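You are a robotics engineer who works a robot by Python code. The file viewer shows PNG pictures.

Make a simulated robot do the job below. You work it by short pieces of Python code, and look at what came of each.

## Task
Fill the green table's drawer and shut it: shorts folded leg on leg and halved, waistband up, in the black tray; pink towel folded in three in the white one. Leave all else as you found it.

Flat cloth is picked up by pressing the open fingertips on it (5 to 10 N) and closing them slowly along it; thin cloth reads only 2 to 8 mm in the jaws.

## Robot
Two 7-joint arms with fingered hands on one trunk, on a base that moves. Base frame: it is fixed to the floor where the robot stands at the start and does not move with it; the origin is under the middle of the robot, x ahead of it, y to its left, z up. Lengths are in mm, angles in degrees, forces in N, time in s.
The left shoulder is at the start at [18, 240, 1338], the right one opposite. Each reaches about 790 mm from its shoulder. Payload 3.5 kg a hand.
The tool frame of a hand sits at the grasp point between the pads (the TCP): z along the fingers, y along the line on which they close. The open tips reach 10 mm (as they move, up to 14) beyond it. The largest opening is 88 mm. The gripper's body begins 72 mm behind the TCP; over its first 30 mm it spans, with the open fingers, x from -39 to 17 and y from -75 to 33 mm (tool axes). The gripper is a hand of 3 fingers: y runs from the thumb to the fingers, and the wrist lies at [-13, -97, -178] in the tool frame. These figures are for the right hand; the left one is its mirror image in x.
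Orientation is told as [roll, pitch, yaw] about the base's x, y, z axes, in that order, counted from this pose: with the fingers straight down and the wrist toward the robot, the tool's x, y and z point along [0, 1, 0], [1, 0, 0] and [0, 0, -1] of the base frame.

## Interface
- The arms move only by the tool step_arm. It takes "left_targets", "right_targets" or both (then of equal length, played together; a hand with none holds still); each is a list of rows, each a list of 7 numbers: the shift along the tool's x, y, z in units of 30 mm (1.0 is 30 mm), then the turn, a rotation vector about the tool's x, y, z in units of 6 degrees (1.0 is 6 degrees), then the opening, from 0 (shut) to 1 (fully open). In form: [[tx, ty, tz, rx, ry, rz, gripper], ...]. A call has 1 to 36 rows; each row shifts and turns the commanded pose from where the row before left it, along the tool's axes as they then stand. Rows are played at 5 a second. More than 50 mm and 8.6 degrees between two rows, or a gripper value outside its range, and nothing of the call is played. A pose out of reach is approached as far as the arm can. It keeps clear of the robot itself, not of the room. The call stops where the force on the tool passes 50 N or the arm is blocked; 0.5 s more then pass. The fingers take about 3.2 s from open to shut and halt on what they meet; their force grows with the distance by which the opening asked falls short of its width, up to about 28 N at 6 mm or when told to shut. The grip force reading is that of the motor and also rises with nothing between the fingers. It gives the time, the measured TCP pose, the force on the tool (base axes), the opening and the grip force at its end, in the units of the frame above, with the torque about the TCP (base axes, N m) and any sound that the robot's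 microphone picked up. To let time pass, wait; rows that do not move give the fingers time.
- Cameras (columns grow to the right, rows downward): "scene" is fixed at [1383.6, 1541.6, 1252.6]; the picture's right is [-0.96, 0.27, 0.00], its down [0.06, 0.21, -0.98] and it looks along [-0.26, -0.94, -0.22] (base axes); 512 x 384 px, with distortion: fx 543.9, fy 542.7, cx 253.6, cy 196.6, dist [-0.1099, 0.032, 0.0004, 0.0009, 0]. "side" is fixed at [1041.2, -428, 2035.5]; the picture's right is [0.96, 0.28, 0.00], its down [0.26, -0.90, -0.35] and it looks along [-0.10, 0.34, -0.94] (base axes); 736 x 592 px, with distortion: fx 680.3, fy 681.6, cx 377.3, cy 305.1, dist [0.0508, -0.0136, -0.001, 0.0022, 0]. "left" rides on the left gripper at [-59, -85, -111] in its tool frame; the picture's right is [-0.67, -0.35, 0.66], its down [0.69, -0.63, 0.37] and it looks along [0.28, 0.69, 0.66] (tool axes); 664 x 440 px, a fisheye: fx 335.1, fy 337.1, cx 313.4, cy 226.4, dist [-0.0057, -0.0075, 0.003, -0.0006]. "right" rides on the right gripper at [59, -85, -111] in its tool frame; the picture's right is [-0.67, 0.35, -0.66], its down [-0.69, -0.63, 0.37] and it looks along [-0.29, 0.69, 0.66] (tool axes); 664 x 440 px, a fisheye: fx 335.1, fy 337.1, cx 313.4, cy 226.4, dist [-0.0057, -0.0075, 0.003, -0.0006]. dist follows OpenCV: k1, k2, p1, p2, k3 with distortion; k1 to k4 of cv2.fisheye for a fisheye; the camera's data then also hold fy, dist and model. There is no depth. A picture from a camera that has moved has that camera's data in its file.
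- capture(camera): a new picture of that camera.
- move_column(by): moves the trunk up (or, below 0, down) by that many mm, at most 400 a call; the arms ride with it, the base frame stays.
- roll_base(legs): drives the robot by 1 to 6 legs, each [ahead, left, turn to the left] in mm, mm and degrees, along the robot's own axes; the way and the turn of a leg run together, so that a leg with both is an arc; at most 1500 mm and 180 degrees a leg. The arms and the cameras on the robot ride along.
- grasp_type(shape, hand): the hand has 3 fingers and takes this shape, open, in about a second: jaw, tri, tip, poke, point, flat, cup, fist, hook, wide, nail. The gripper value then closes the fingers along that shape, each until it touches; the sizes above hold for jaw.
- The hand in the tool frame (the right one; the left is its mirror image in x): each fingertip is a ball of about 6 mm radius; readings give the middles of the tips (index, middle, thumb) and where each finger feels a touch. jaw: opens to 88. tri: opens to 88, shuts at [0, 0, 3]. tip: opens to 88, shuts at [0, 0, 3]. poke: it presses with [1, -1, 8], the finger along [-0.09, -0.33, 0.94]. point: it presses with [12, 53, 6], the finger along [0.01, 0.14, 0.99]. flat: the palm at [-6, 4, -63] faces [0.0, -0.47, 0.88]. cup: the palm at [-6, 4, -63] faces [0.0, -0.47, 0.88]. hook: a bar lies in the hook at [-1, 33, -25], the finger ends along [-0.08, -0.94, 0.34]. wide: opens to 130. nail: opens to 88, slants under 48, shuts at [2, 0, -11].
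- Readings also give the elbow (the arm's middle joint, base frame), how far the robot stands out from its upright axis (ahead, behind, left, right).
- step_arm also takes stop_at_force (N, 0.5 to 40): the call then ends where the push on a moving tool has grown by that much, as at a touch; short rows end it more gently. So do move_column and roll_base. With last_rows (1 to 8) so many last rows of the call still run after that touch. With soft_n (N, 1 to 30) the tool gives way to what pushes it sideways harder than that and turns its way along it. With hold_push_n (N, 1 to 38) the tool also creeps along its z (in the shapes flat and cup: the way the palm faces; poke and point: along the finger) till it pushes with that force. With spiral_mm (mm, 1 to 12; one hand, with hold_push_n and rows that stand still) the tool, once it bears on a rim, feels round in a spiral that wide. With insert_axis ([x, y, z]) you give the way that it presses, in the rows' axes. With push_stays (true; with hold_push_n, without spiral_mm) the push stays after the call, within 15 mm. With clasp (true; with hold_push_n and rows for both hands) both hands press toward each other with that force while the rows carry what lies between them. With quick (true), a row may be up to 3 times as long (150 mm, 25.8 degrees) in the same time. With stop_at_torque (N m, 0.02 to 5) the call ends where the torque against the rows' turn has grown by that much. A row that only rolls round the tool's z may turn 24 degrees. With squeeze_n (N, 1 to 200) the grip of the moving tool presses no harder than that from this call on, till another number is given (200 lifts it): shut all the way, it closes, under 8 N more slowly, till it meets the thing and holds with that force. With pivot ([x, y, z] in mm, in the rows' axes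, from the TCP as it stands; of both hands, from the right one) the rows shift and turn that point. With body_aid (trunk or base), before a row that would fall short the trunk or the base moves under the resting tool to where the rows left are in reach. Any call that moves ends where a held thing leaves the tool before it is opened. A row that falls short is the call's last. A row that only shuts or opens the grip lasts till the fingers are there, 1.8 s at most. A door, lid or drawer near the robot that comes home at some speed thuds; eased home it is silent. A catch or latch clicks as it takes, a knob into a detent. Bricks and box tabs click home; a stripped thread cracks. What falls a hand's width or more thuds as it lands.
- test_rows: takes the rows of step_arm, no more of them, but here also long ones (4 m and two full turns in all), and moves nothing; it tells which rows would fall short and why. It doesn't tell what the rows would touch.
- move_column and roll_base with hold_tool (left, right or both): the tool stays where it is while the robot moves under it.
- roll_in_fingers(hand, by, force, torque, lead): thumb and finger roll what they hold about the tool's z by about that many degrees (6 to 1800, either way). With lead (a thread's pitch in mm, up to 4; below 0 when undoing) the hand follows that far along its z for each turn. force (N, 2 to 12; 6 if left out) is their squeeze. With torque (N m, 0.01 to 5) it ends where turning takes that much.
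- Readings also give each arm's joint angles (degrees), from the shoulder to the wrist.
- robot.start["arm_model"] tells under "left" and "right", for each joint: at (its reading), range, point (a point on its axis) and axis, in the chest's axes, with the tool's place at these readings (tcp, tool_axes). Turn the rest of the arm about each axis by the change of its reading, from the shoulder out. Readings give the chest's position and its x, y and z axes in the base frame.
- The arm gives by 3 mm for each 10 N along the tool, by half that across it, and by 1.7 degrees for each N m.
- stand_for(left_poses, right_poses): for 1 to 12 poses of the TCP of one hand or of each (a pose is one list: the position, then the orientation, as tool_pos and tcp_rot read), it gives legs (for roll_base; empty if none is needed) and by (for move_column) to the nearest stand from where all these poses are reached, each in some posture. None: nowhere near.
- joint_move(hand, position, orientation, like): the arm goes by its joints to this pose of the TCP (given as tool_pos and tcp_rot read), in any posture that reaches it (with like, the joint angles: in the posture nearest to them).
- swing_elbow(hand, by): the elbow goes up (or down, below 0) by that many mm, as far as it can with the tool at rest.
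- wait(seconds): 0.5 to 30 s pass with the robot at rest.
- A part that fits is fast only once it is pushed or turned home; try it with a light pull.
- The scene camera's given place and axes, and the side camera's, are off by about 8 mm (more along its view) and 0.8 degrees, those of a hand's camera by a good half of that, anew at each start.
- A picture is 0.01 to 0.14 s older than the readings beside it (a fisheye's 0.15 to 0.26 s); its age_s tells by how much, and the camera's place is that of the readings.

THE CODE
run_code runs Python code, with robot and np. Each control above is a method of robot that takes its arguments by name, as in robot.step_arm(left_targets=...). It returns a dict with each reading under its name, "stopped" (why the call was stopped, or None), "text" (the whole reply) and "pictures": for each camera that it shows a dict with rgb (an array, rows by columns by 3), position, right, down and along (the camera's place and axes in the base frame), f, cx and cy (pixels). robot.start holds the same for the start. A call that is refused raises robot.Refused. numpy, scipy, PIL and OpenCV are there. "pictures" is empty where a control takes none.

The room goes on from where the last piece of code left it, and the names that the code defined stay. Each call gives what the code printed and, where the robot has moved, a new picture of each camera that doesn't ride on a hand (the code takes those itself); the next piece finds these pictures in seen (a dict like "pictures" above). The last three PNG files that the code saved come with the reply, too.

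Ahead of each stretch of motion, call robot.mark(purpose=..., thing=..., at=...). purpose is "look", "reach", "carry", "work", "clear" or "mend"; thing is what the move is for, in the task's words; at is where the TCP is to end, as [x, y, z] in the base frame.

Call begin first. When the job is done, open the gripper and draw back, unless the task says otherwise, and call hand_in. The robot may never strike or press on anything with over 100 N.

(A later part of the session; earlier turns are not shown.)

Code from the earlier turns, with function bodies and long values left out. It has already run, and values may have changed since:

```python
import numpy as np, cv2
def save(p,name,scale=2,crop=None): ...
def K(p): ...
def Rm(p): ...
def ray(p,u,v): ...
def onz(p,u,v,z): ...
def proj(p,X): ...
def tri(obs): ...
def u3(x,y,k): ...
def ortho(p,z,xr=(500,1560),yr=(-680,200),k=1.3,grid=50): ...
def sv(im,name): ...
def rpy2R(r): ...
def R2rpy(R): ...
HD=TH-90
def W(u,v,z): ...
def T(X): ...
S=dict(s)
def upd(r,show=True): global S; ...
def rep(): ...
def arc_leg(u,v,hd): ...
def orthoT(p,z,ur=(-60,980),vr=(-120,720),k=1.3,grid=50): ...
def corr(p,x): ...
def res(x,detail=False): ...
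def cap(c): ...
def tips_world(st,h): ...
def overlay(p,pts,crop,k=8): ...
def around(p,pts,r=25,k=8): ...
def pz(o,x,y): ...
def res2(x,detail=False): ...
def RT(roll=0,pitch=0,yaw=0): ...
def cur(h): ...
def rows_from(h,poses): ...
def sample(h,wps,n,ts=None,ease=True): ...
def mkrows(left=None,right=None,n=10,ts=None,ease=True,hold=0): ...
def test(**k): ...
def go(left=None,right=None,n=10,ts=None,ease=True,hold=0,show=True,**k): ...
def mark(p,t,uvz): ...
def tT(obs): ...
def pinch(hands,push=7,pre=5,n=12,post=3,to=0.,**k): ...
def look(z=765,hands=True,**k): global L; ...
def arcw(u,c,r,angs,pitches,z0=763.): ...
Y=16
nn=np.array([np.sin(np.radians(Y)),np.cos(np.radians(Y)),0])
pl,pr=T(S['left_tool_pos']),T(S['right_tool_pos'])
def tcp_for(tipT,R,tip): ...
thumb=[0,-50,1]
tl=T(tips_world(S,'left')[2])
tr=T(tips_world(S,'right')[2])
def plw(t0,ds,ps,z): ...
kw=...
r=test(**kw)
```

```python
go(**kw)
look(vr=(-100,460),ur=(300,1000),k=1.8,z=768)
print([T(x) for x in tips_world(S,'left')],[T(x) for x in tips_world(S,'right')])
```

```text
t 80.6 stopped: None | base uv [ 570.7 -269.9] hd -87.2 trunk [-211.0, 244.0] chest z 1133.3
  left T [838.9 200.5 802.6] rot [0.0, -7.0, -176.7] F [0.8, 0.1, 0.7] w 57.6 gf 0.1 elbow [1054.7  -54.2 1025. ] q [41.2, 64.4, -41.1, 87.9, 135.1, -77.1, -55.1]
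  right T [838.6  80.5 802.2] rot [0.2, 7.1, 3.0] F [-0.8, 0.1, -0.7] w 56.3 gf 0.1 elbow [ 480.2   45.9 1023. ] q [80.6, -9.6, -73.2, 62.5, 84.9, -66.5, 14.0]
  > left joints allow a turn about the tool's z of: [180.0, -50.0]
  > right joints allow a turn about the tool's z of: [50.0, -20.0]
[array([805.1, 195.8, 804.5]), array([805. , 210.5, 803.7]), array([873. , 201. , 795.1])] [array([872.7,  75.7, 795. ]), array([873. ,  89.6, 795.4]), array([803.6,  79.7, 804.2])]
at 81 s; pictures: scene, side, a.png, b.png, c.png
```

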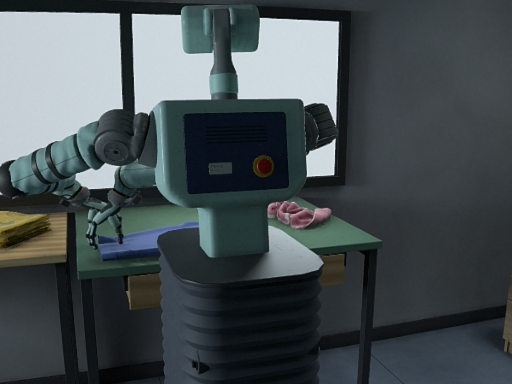

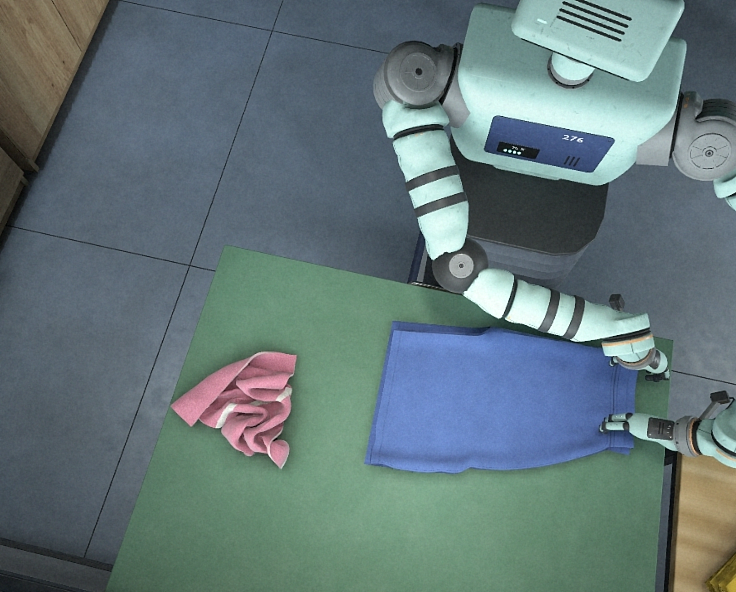

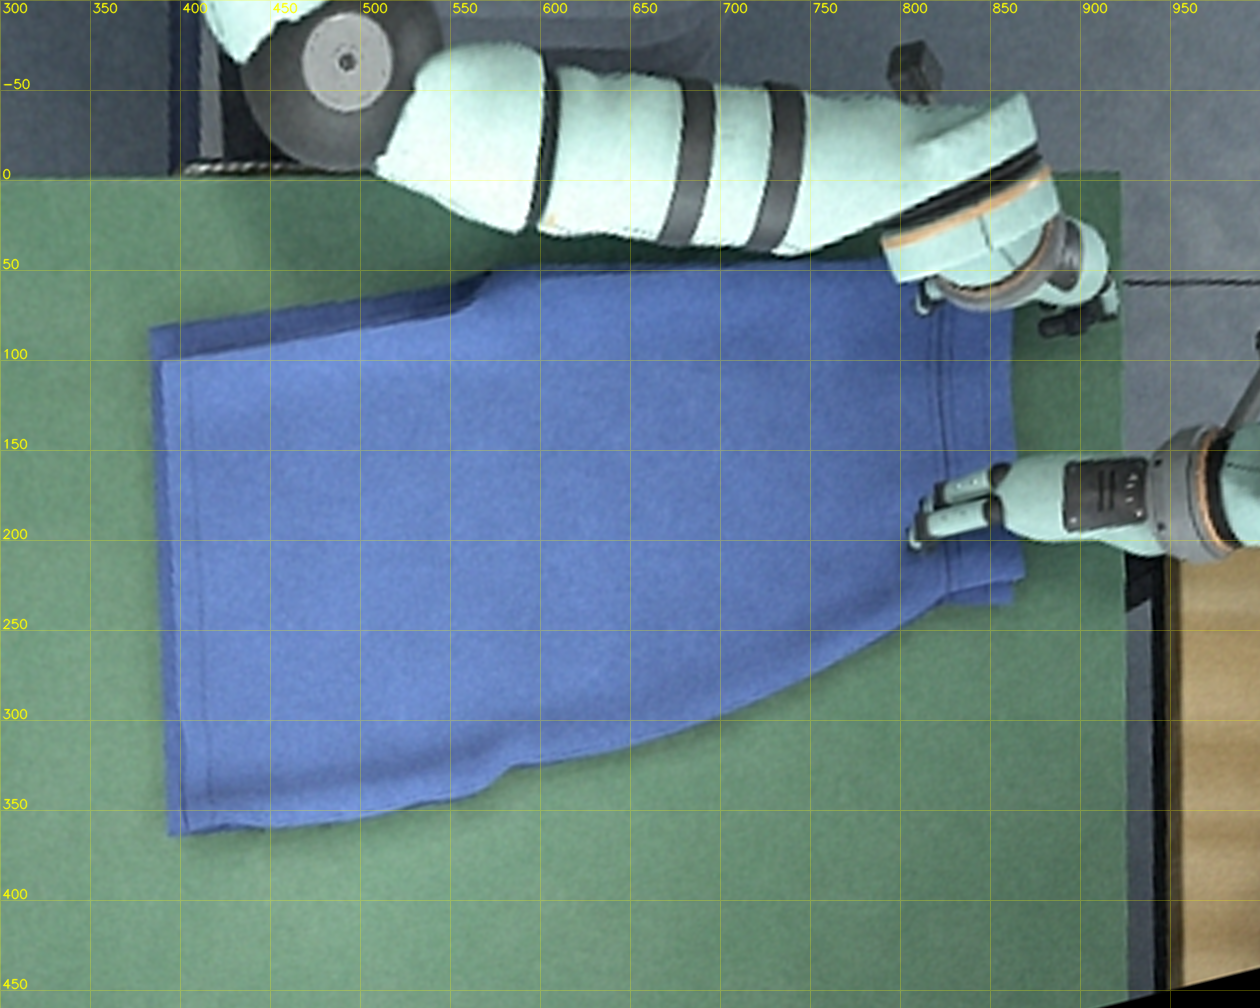

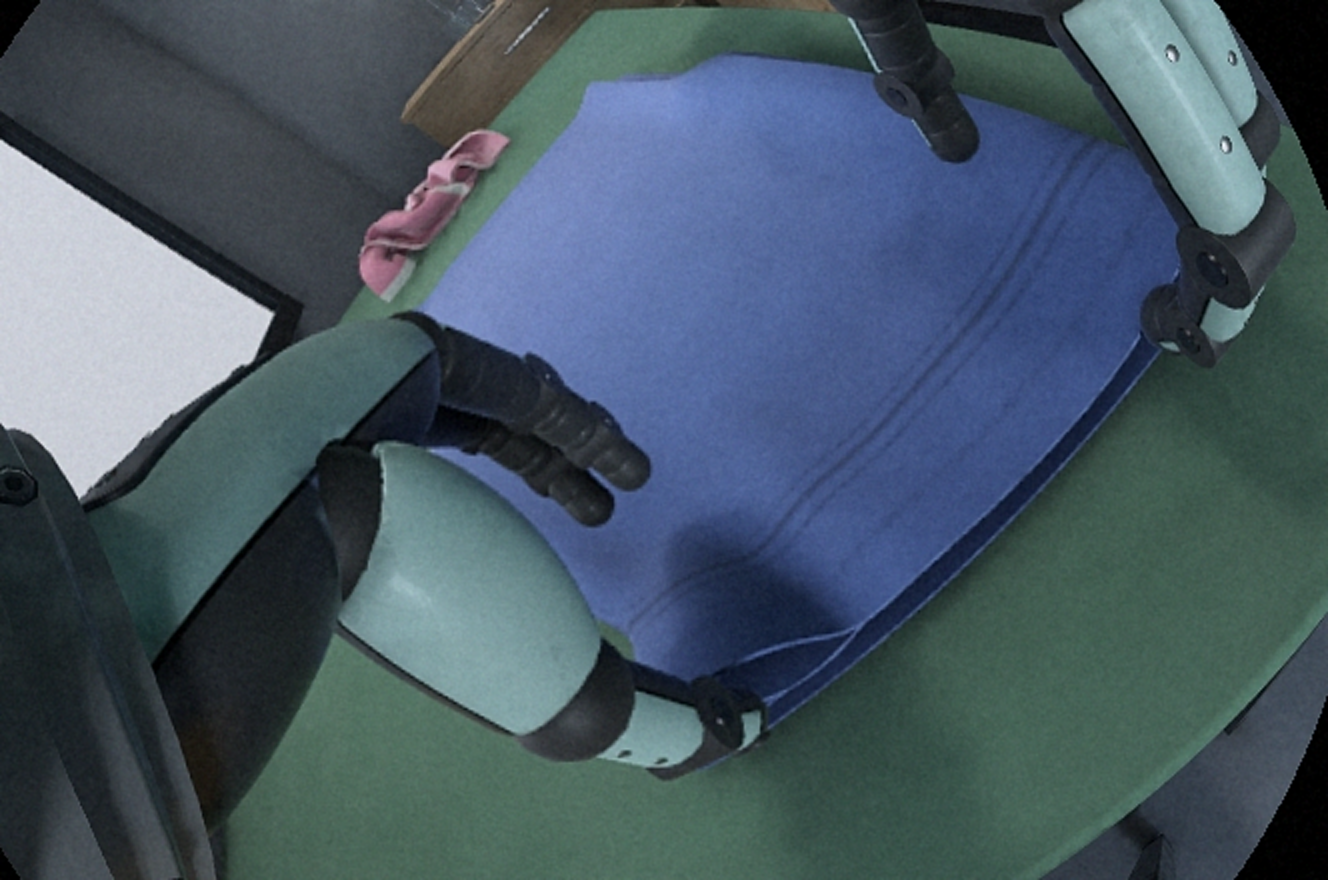

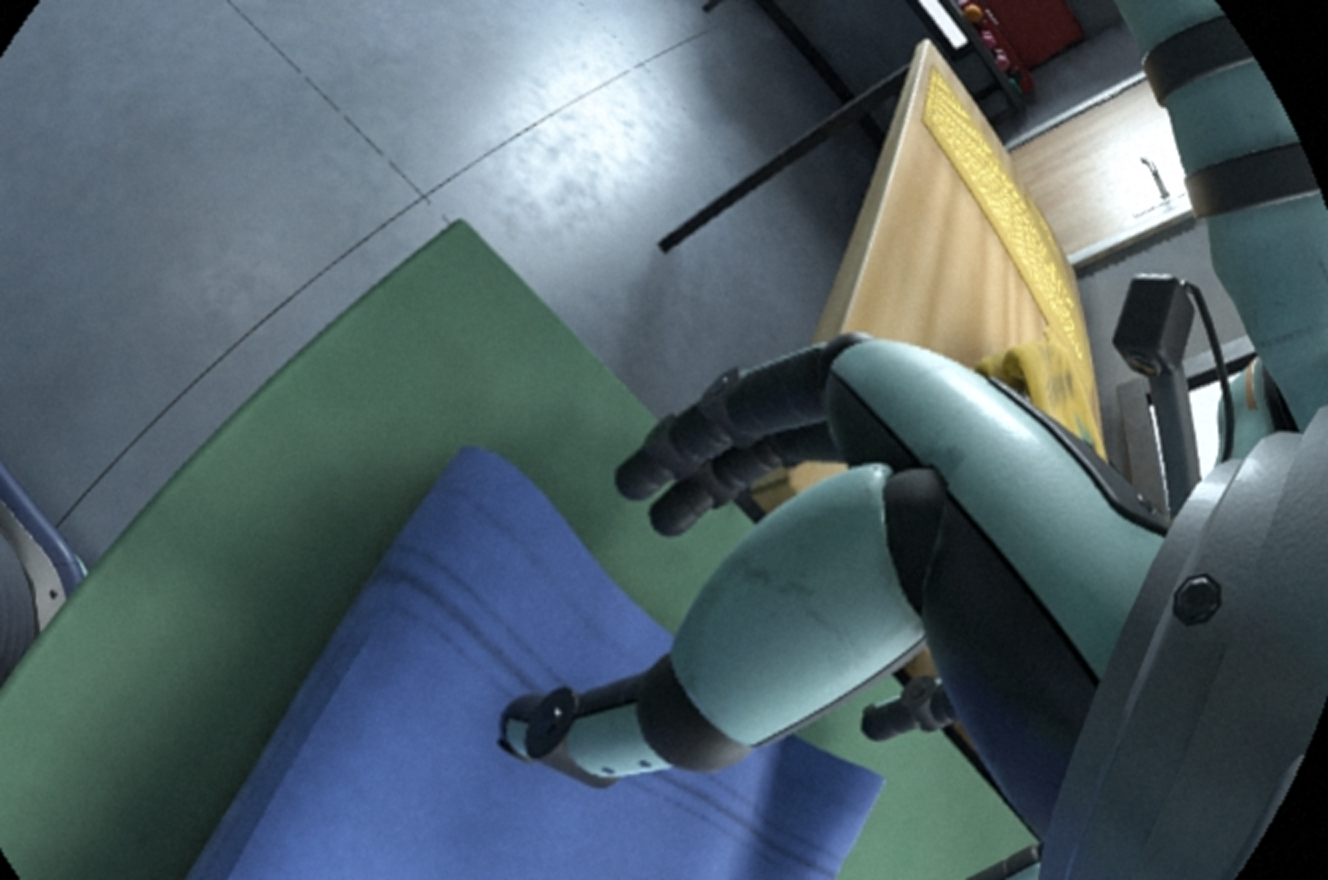

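```python
go(left=[((838,198,773),RT(0,-7,-90))],right=[((838,82,773),RT(0,7,90))],n=4)
mark('work','shorts',(815,82,770))
r=upd(robot.step_arm(left_targets=[[0,0,0,0,0,0,.64]]*4,right_targets=[[0,0,0,0,0,0,.64]]*4,hold_push_n=8))
print([T(x) for x in tips_world(S,'left')],[T(x) for x in tips_world(S,'right')])
pl,pr=T(S['left_tool_pos']),T(S['right_tool_pos'])
r=go(left=[(pl+[-22,0,0],RT(0,-16,-90),0.)],right=[(pr+[-22,0,0],RT(0,16,90),0.)],n=15,ease=False,hold=3,hold_push_n=8)
print([T(x) for x in tips_world(S,'left')],[T(x) for x in tips_world(S,'right')])
look(vr=(-100,460),ur=(300,1000),k=1.8,z=768)
```

```text
t 81.9 stopped: None | base uv [ 570.7 -269.9] hd -87.2 trunk [-211.0, 244.0] chest z 1133.3
  left T [837.5 197.9 773.9] rot [0.0, -6.8, -176.7] F [0.1, -1.2, 2.6] w 57.9 gf 0.0 elbow [1047.7  -54.6 1009. ] q [39.5, 61.6, -41.7, 85.2, 132.9, -75.7, -58.2]
  right T [837.3  82.2 773.9] rot [-0.4, 6.9, 3.4] F [-0.9, 0.4, 0.7] w 56.1 gf 0.1 elbow [ 484.2   46.1 1028. ] q [82.7, -10.0, -81.1, 58.9, 87.7, -57.2, 10.2]
  > left_touch: [-, -, [-3.3, -39.1, 9.4]]
  > left joints allow a turn about the tool's z of: [170.0, -50.0]
  > right joints allow a turn about the tool's z of: [40.0, -10.0]
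t 83.2 stopped: None | base uv [ 570.7 -269.9] hd -87.2 trunk [-211.0, 244.0] chest z 1133.3
  left T [837.4 198.3 773.3] rot [0.0, -6.4, -176.7] F [1.5, -1.9, 5.8] w 56.3 gf 0.0 elbow [1046.6  -53.7 1009. ] q [39.7, 61.5, -41.9, 84.9, 132.5, -75.8, -58.1]
  right T [838.   82.3 773.5] rot [-0.3, 6.2, 3.2] F [-0.4, -1.1, 10.2] w 57.0 gf 0.0 elbow [ 483.2   45.  1026. ] q [82.3, -10.0, -80.9, 58.6, 87.5, -56.6, 9.7]
  > left_touch: [-, -, [-3.0, -39.4, 8.7]]
  > right_touch: [[8.5, 37.4, 10.4], -, -]
  > left joints allow a turn about the tool's z of: [170.0, -50.0]
  > right joints allow a turn about the tool's z of: [40.0, -10.0]
[array([803.6, 193.5, 774.9]), array([803.5, 208.2, 774.1]), array([871.9, 198.6, 767.9])] [array([871.7,  77.6, 765.9]), array([871.4,  91.1, 767.2]), array([803. ,  81.6, 775. ])]
t 87.3 stopped: None | base uv [ 570.7 -269.9] hd -87.2 trunk [-211.0, 244.0] chest z 1133.3
  left T [815.7 197.6 771.8] rot [0.4, -16.6, -177.2] F [2.2, -0.8, 7.4] w 7.9 gf 28.5 elbow [1036.9  -58.2  987. ] q [36.7, 57.2, -37.9, 80.8, 140.4, -77.5, -65.1]
  right T [816.2  81.9 772.1] rot [0.3, 16.5, 3.5] F [2.8, 1.2, 7.4] w 5.9 gf 27.9 elbow [ 497.4   41.8 1038. ] q [85.4, -12.2, -81.7, 54.7, 94.5, -67.9, 12.4]
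  > left joints allow a turn about the tool's z of: [160.0, -50.0]
  > right joints allow a turn about the tool's z of: [20.0, 0.0]
[array([804.4, 191.5, 772.1]), array([806.1, 206.7, 771.7]), array([820. , 194.1, 770.8])] [array([822.1,  76.8, 767.4]), array([823.5,  91.7, 767.2]), array([810.2,  81.8, 773.4])]
at 87 s; pictures: scene, side, a.png, b.png, c.png
```

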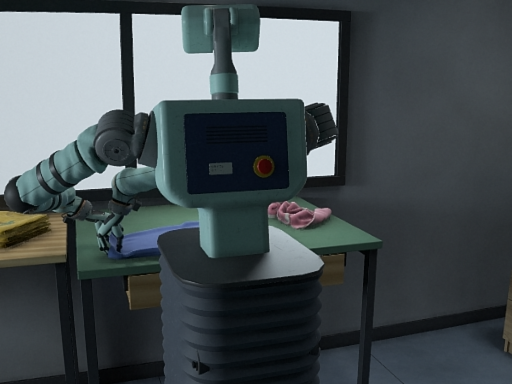

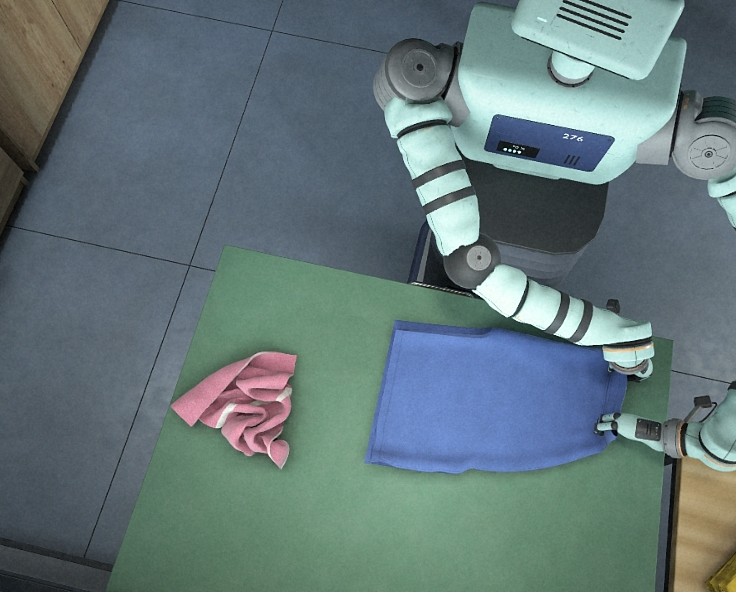

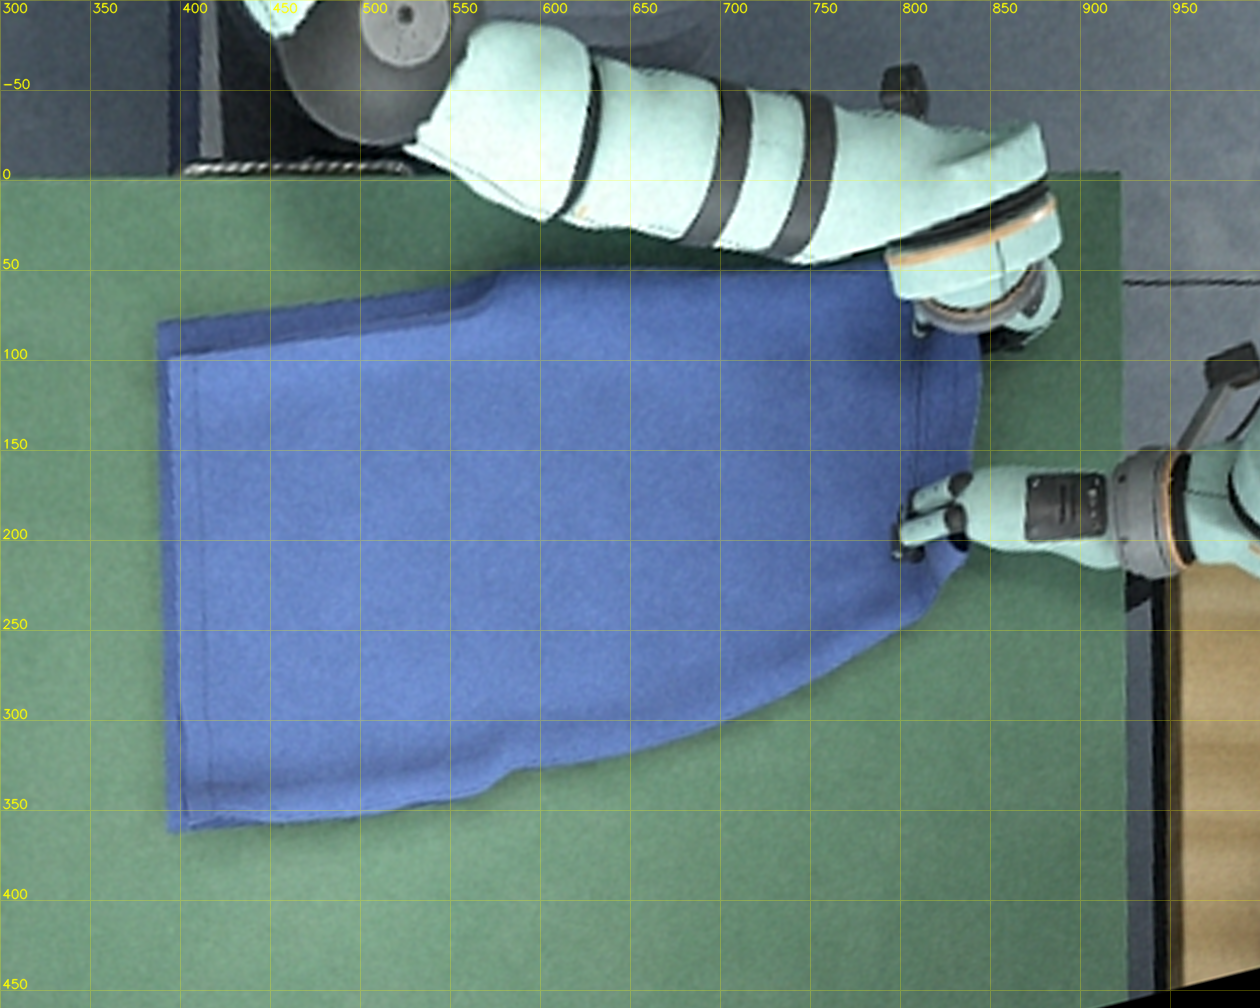

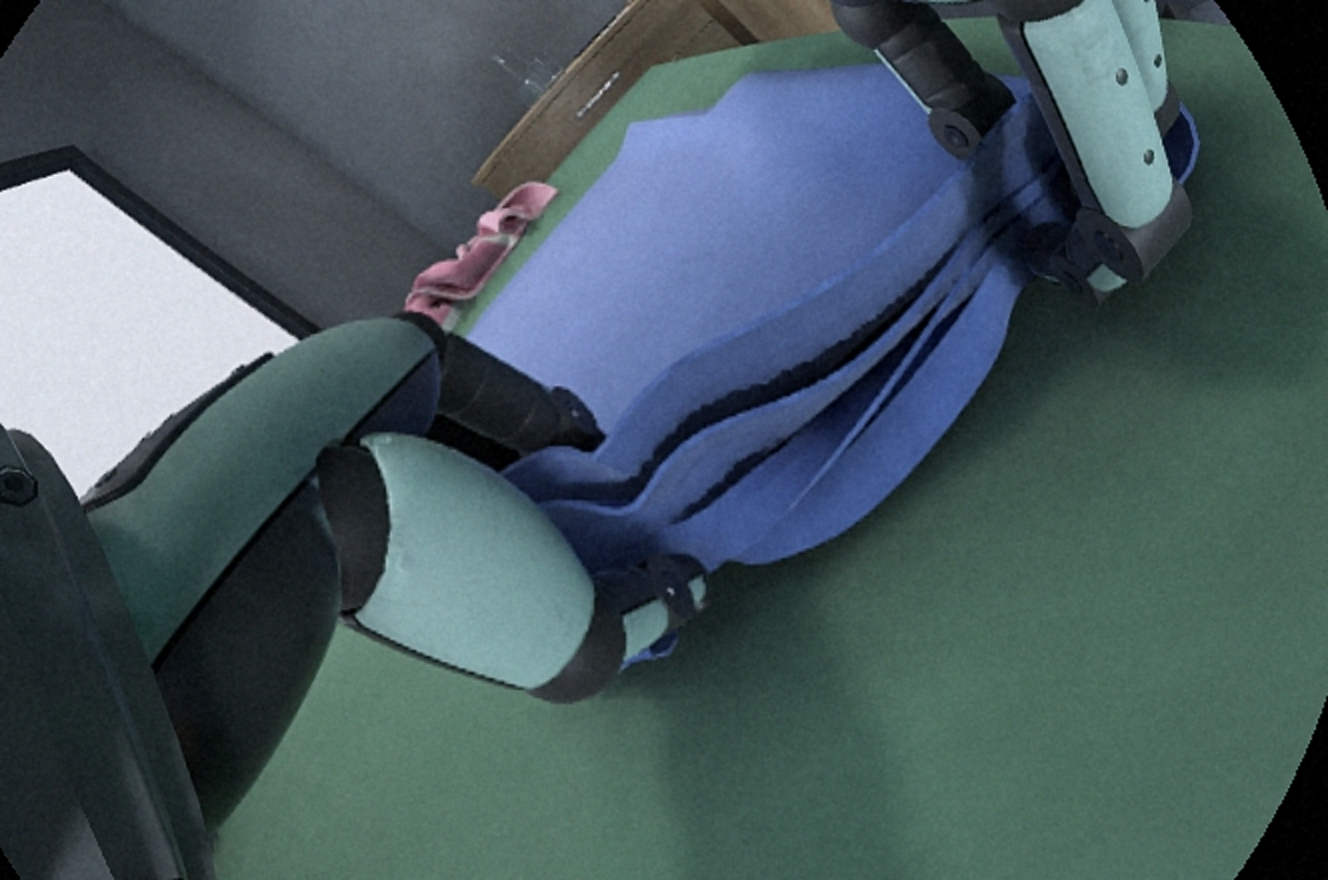

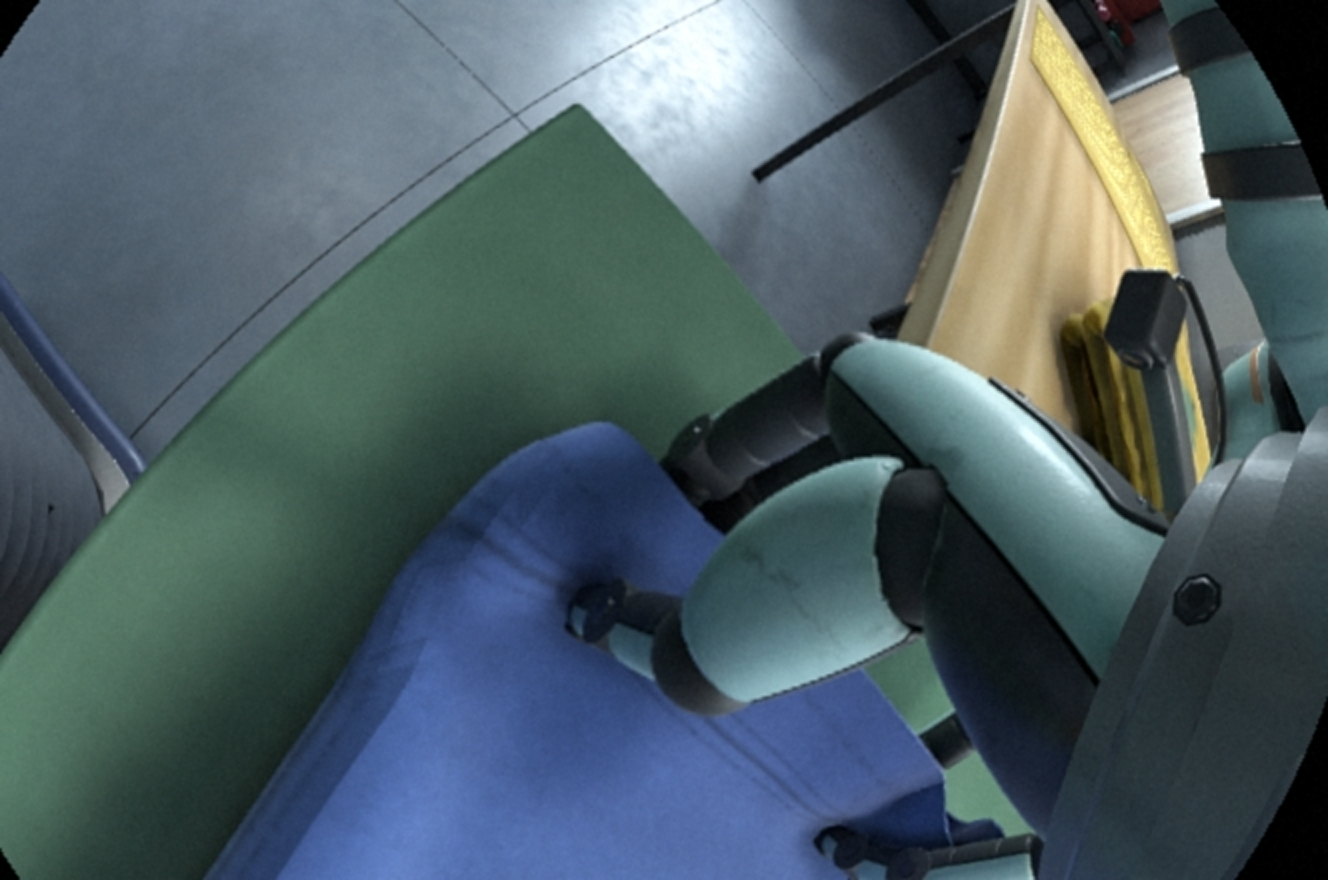

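```python
def arcu(v0,v1,c,r,angs,pitches,yaw,z0=768.):
    return [((c+r*np.cos(np.radians(a)),v0+(v1-v0)*a/180,z0+r*np.sin(np.radians(a))),RT(0,p,yaw)) for a,p in zip(angs,pitches)]
an=[15,35,55]
kw=dict(left=arcu(198,205,627,186,an,[-16,-14,-10],-90),right=arcu(82,89,627,186,an,[15,10,4],90),n=11,ts=[15,35,55])
r=test(**kw)
if 'every row' in r['text']:
    mark('work','shorts',kw['right'][-1][0])
    go(**kw)
    look(vr=(-100,460),ur=(300,1000),k=1.8,z=768)
```

```text
every row is in reach
left fingertips at the last pose, as now bent (base frame): [[1299.0, -91.0, 916.0], [1301.0, -106.0, 916.0], [1314.0, -92.0, 916.0]]
right fingertips at the last pose, as now bent (base frame): [[1311.0, 27.0, 914.0], [1313.0, 12.0, 915.0], [1298.0, 21.0, 917.0]]
t 90.0 stopped: None | base uv [ 570.7 -269.9] hd -87.2 trunk [-211.0, 244.0] chest z 1132.7
  left T [732.8 201.1 916.7] rot [-0.3, -10.1, -176.9] F [0.5, 0.4, -2.7] w 2.9 gf 28.1 elbow [1039.3  -12.  1060. ] q [55.0, 63.9, -42.6, 102.2, 133.1, -74.5, -31.9]
  right T [732.5  83.3 917.6] rot [-0.2, 4.2, 2.9] F [-0.1, -1.0, -1.1] w 4.4 gf 28.4 elbow [ 362.5  109.4 1131. ] q [96.3, 20.0, -78.3, 100.2, 96.5, -61.8, 28.9]
  > left joints allow a turn about the tool's z of: [60.0, -80.0]
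  > right joints allow a turn about the tool's z of: [80.0, -90.0]
at 90 s; pictures: scene, side, a.png, b.png, c.png
```

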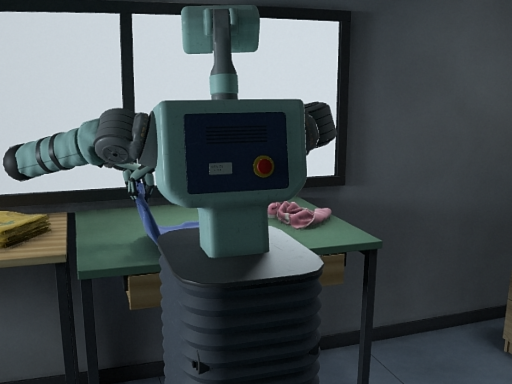

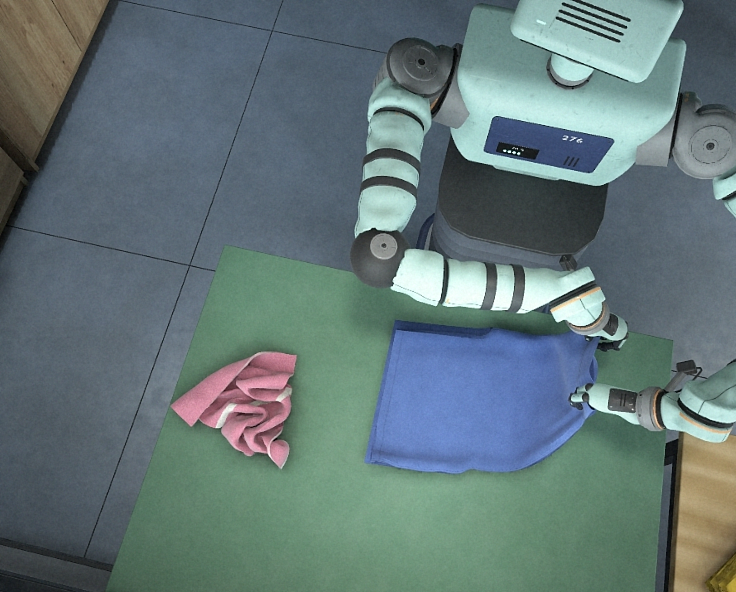

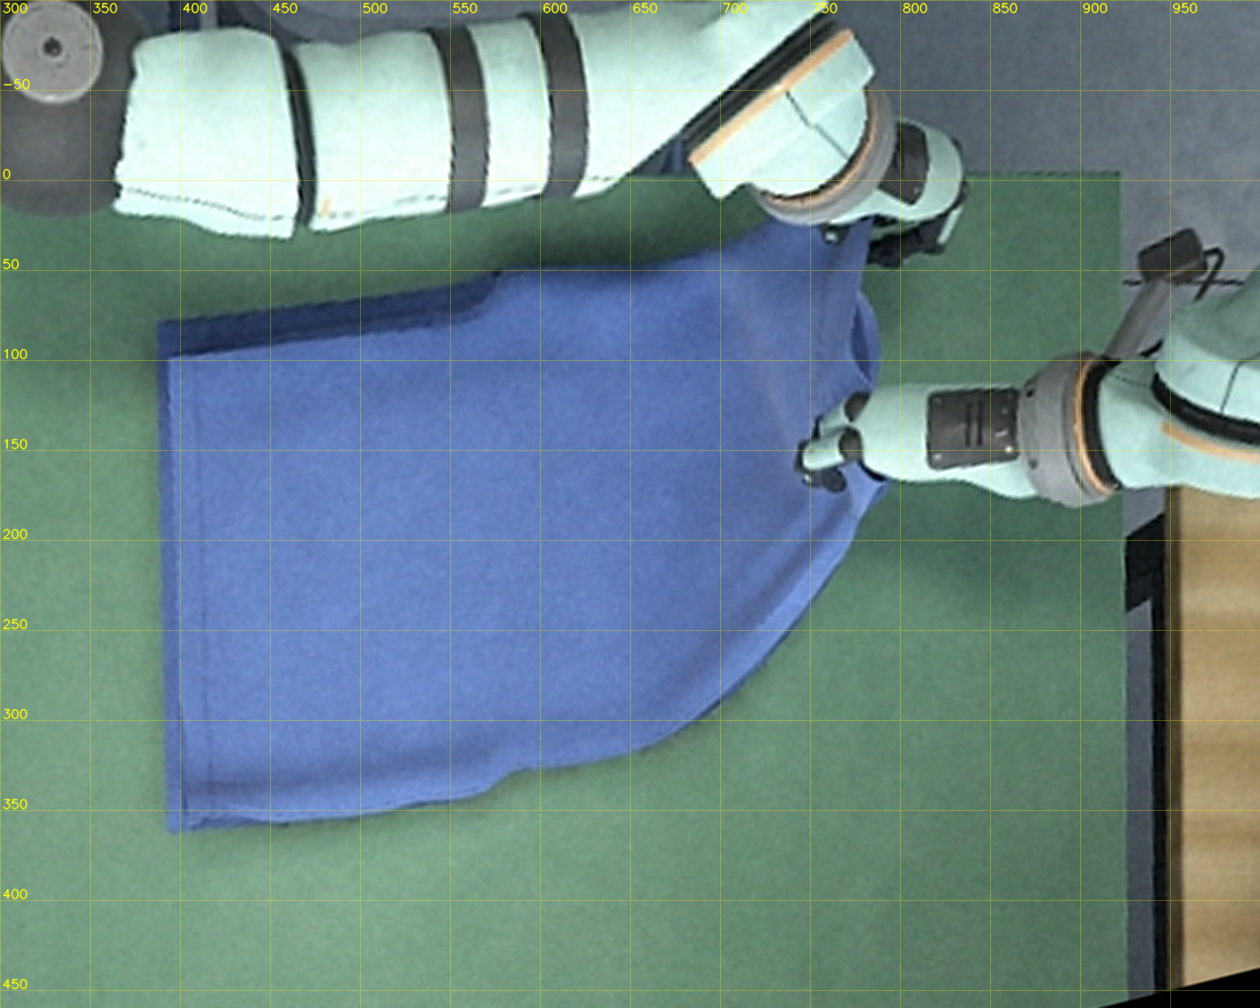

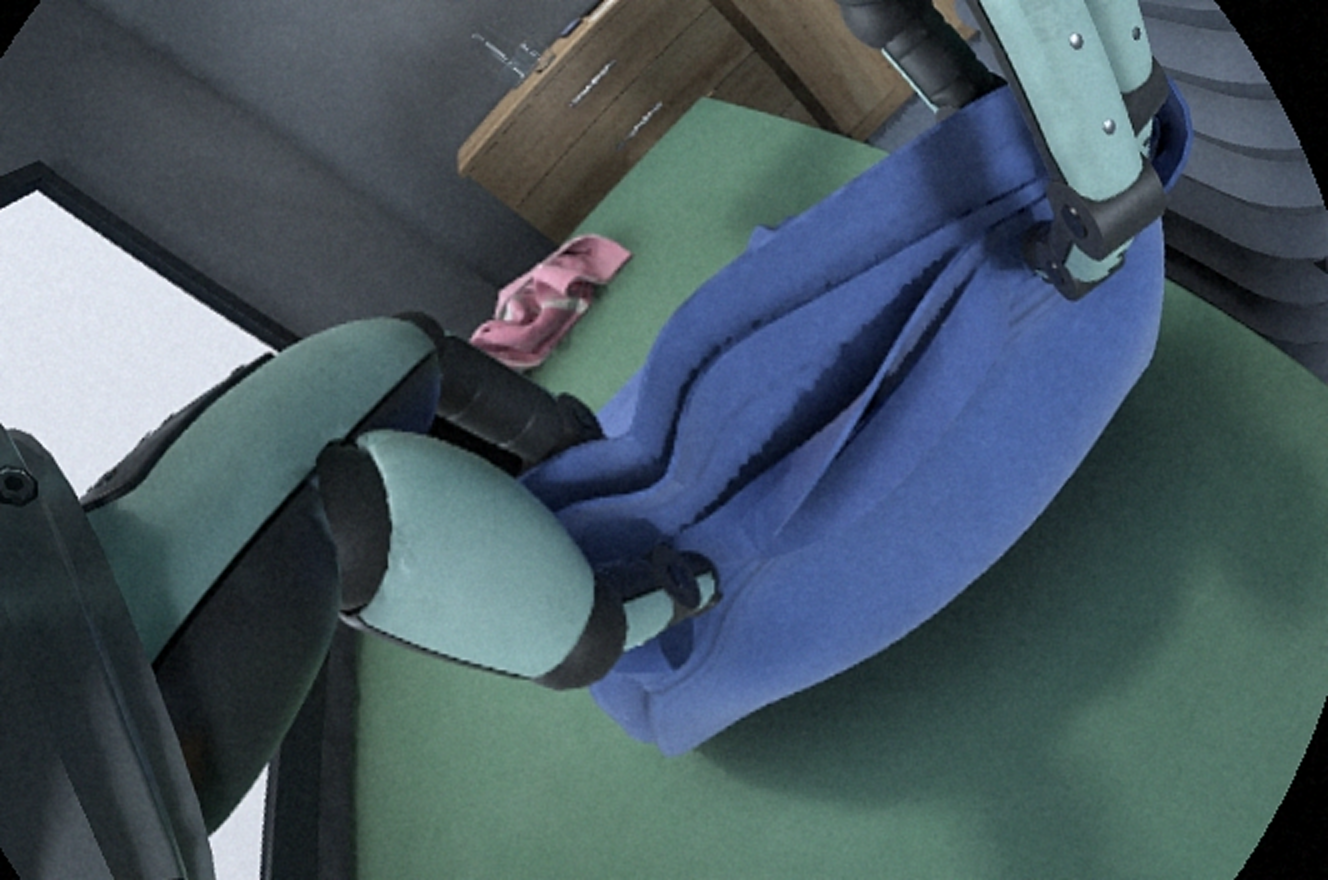

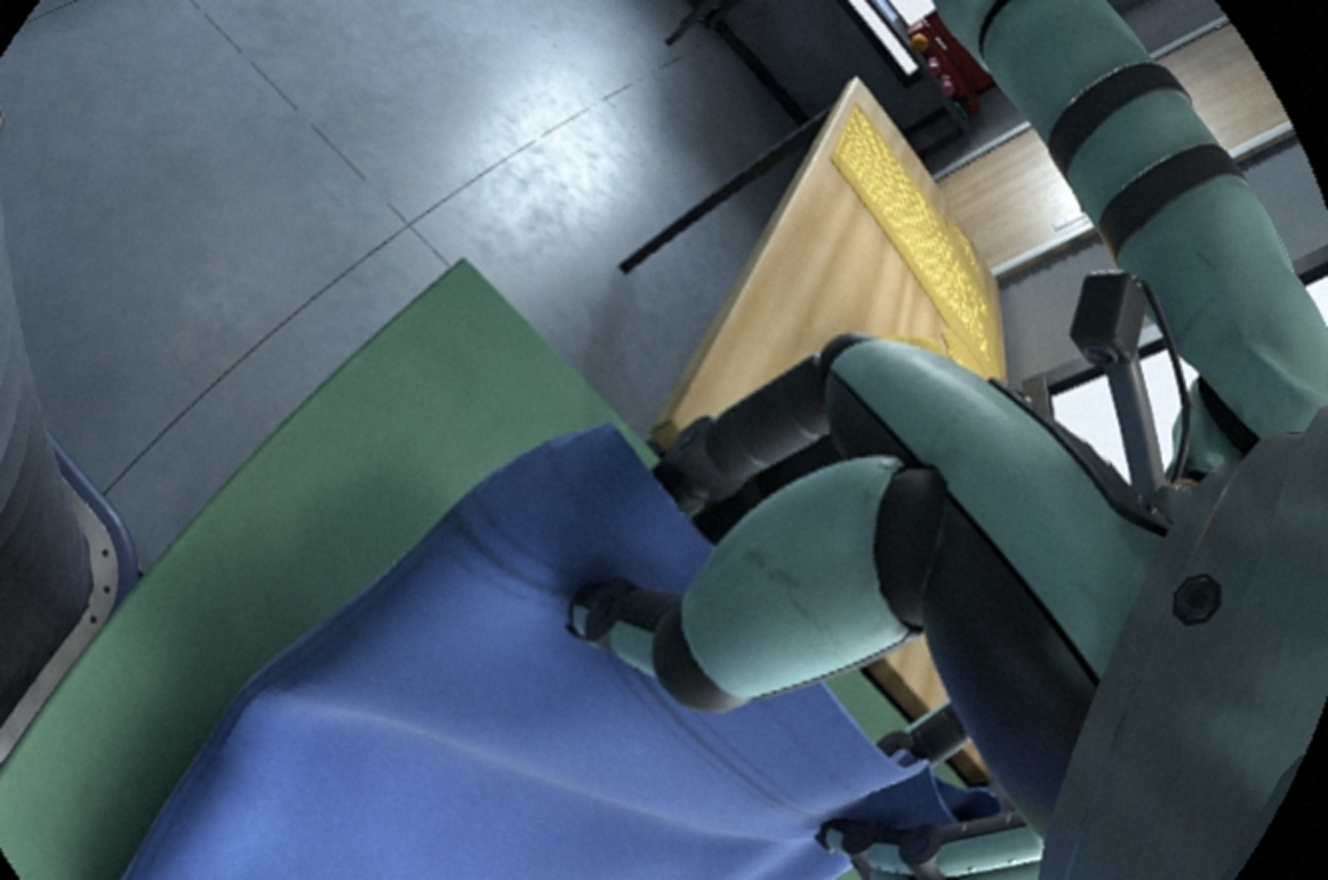

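```python
an=[80,105,130,155,173]
kw=dict(left=arcu(198,204,627,184,an,[-4,3,10,17,22],-90),right=arcu(82,88,627,184,an,[-3,-10,-18,-26,-32],90),n=20,ts=[25,50,75,100,118])
r=test(**kw)
if 'every row' in r['text']:
    mark('work','shorts',kw['right'][-1][0])
    go(**kw)
    look(vr=(-100,460),ur=(200,900),k=1.8,z=775)
```

```text
every row is in reach
left fingertips at the last pose, as now bent (base frame): [[1015.0, -110.0, 782.0], [1019.0, -122.0, 786.0], [1027.0, -110.0, 791.0]]
right fingertips at the last pose, as now bent (base frame): [[1025.0, 6.0, 792.0], [1026.0, -10.0, 792.0], [1014.0, -1.0, 787.0]]
t 95.3 stopped: None | base uv [ 570.7 -269.9] hd -87.2 trunk [-211.0, 244.0] chest z 1132.8
  left T [443.1 205.4 789.7] rot [0.0, 21.9, -176.7] F [2.6, -0.6, -0.4] w 1.3 gf 27.9 elbow [ 716.5   82.1 1048. ] q [84.4, 3.1, -74.9, 53.8, 102.7, -78.7, -1.9]
  right T [445.   88.7 790. ] rot [-0.1, -32.0, 3.4] F [-3.8, -0.3, 2.0] w 4.0 gf 27.6 elbow [  90.2 -109.1  976. ] q [26.1, 60.6, -45.2, 108.4, 140.6, -49.6, -74.6]
  > left joints allow a turn about the tool's z of: [20.0, -80.0]
  > right joints allow a turn about the tool's z of: [110.0, -100.0]
at 95 s; pictures: scene, side, a.png, b.png, c.png
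```

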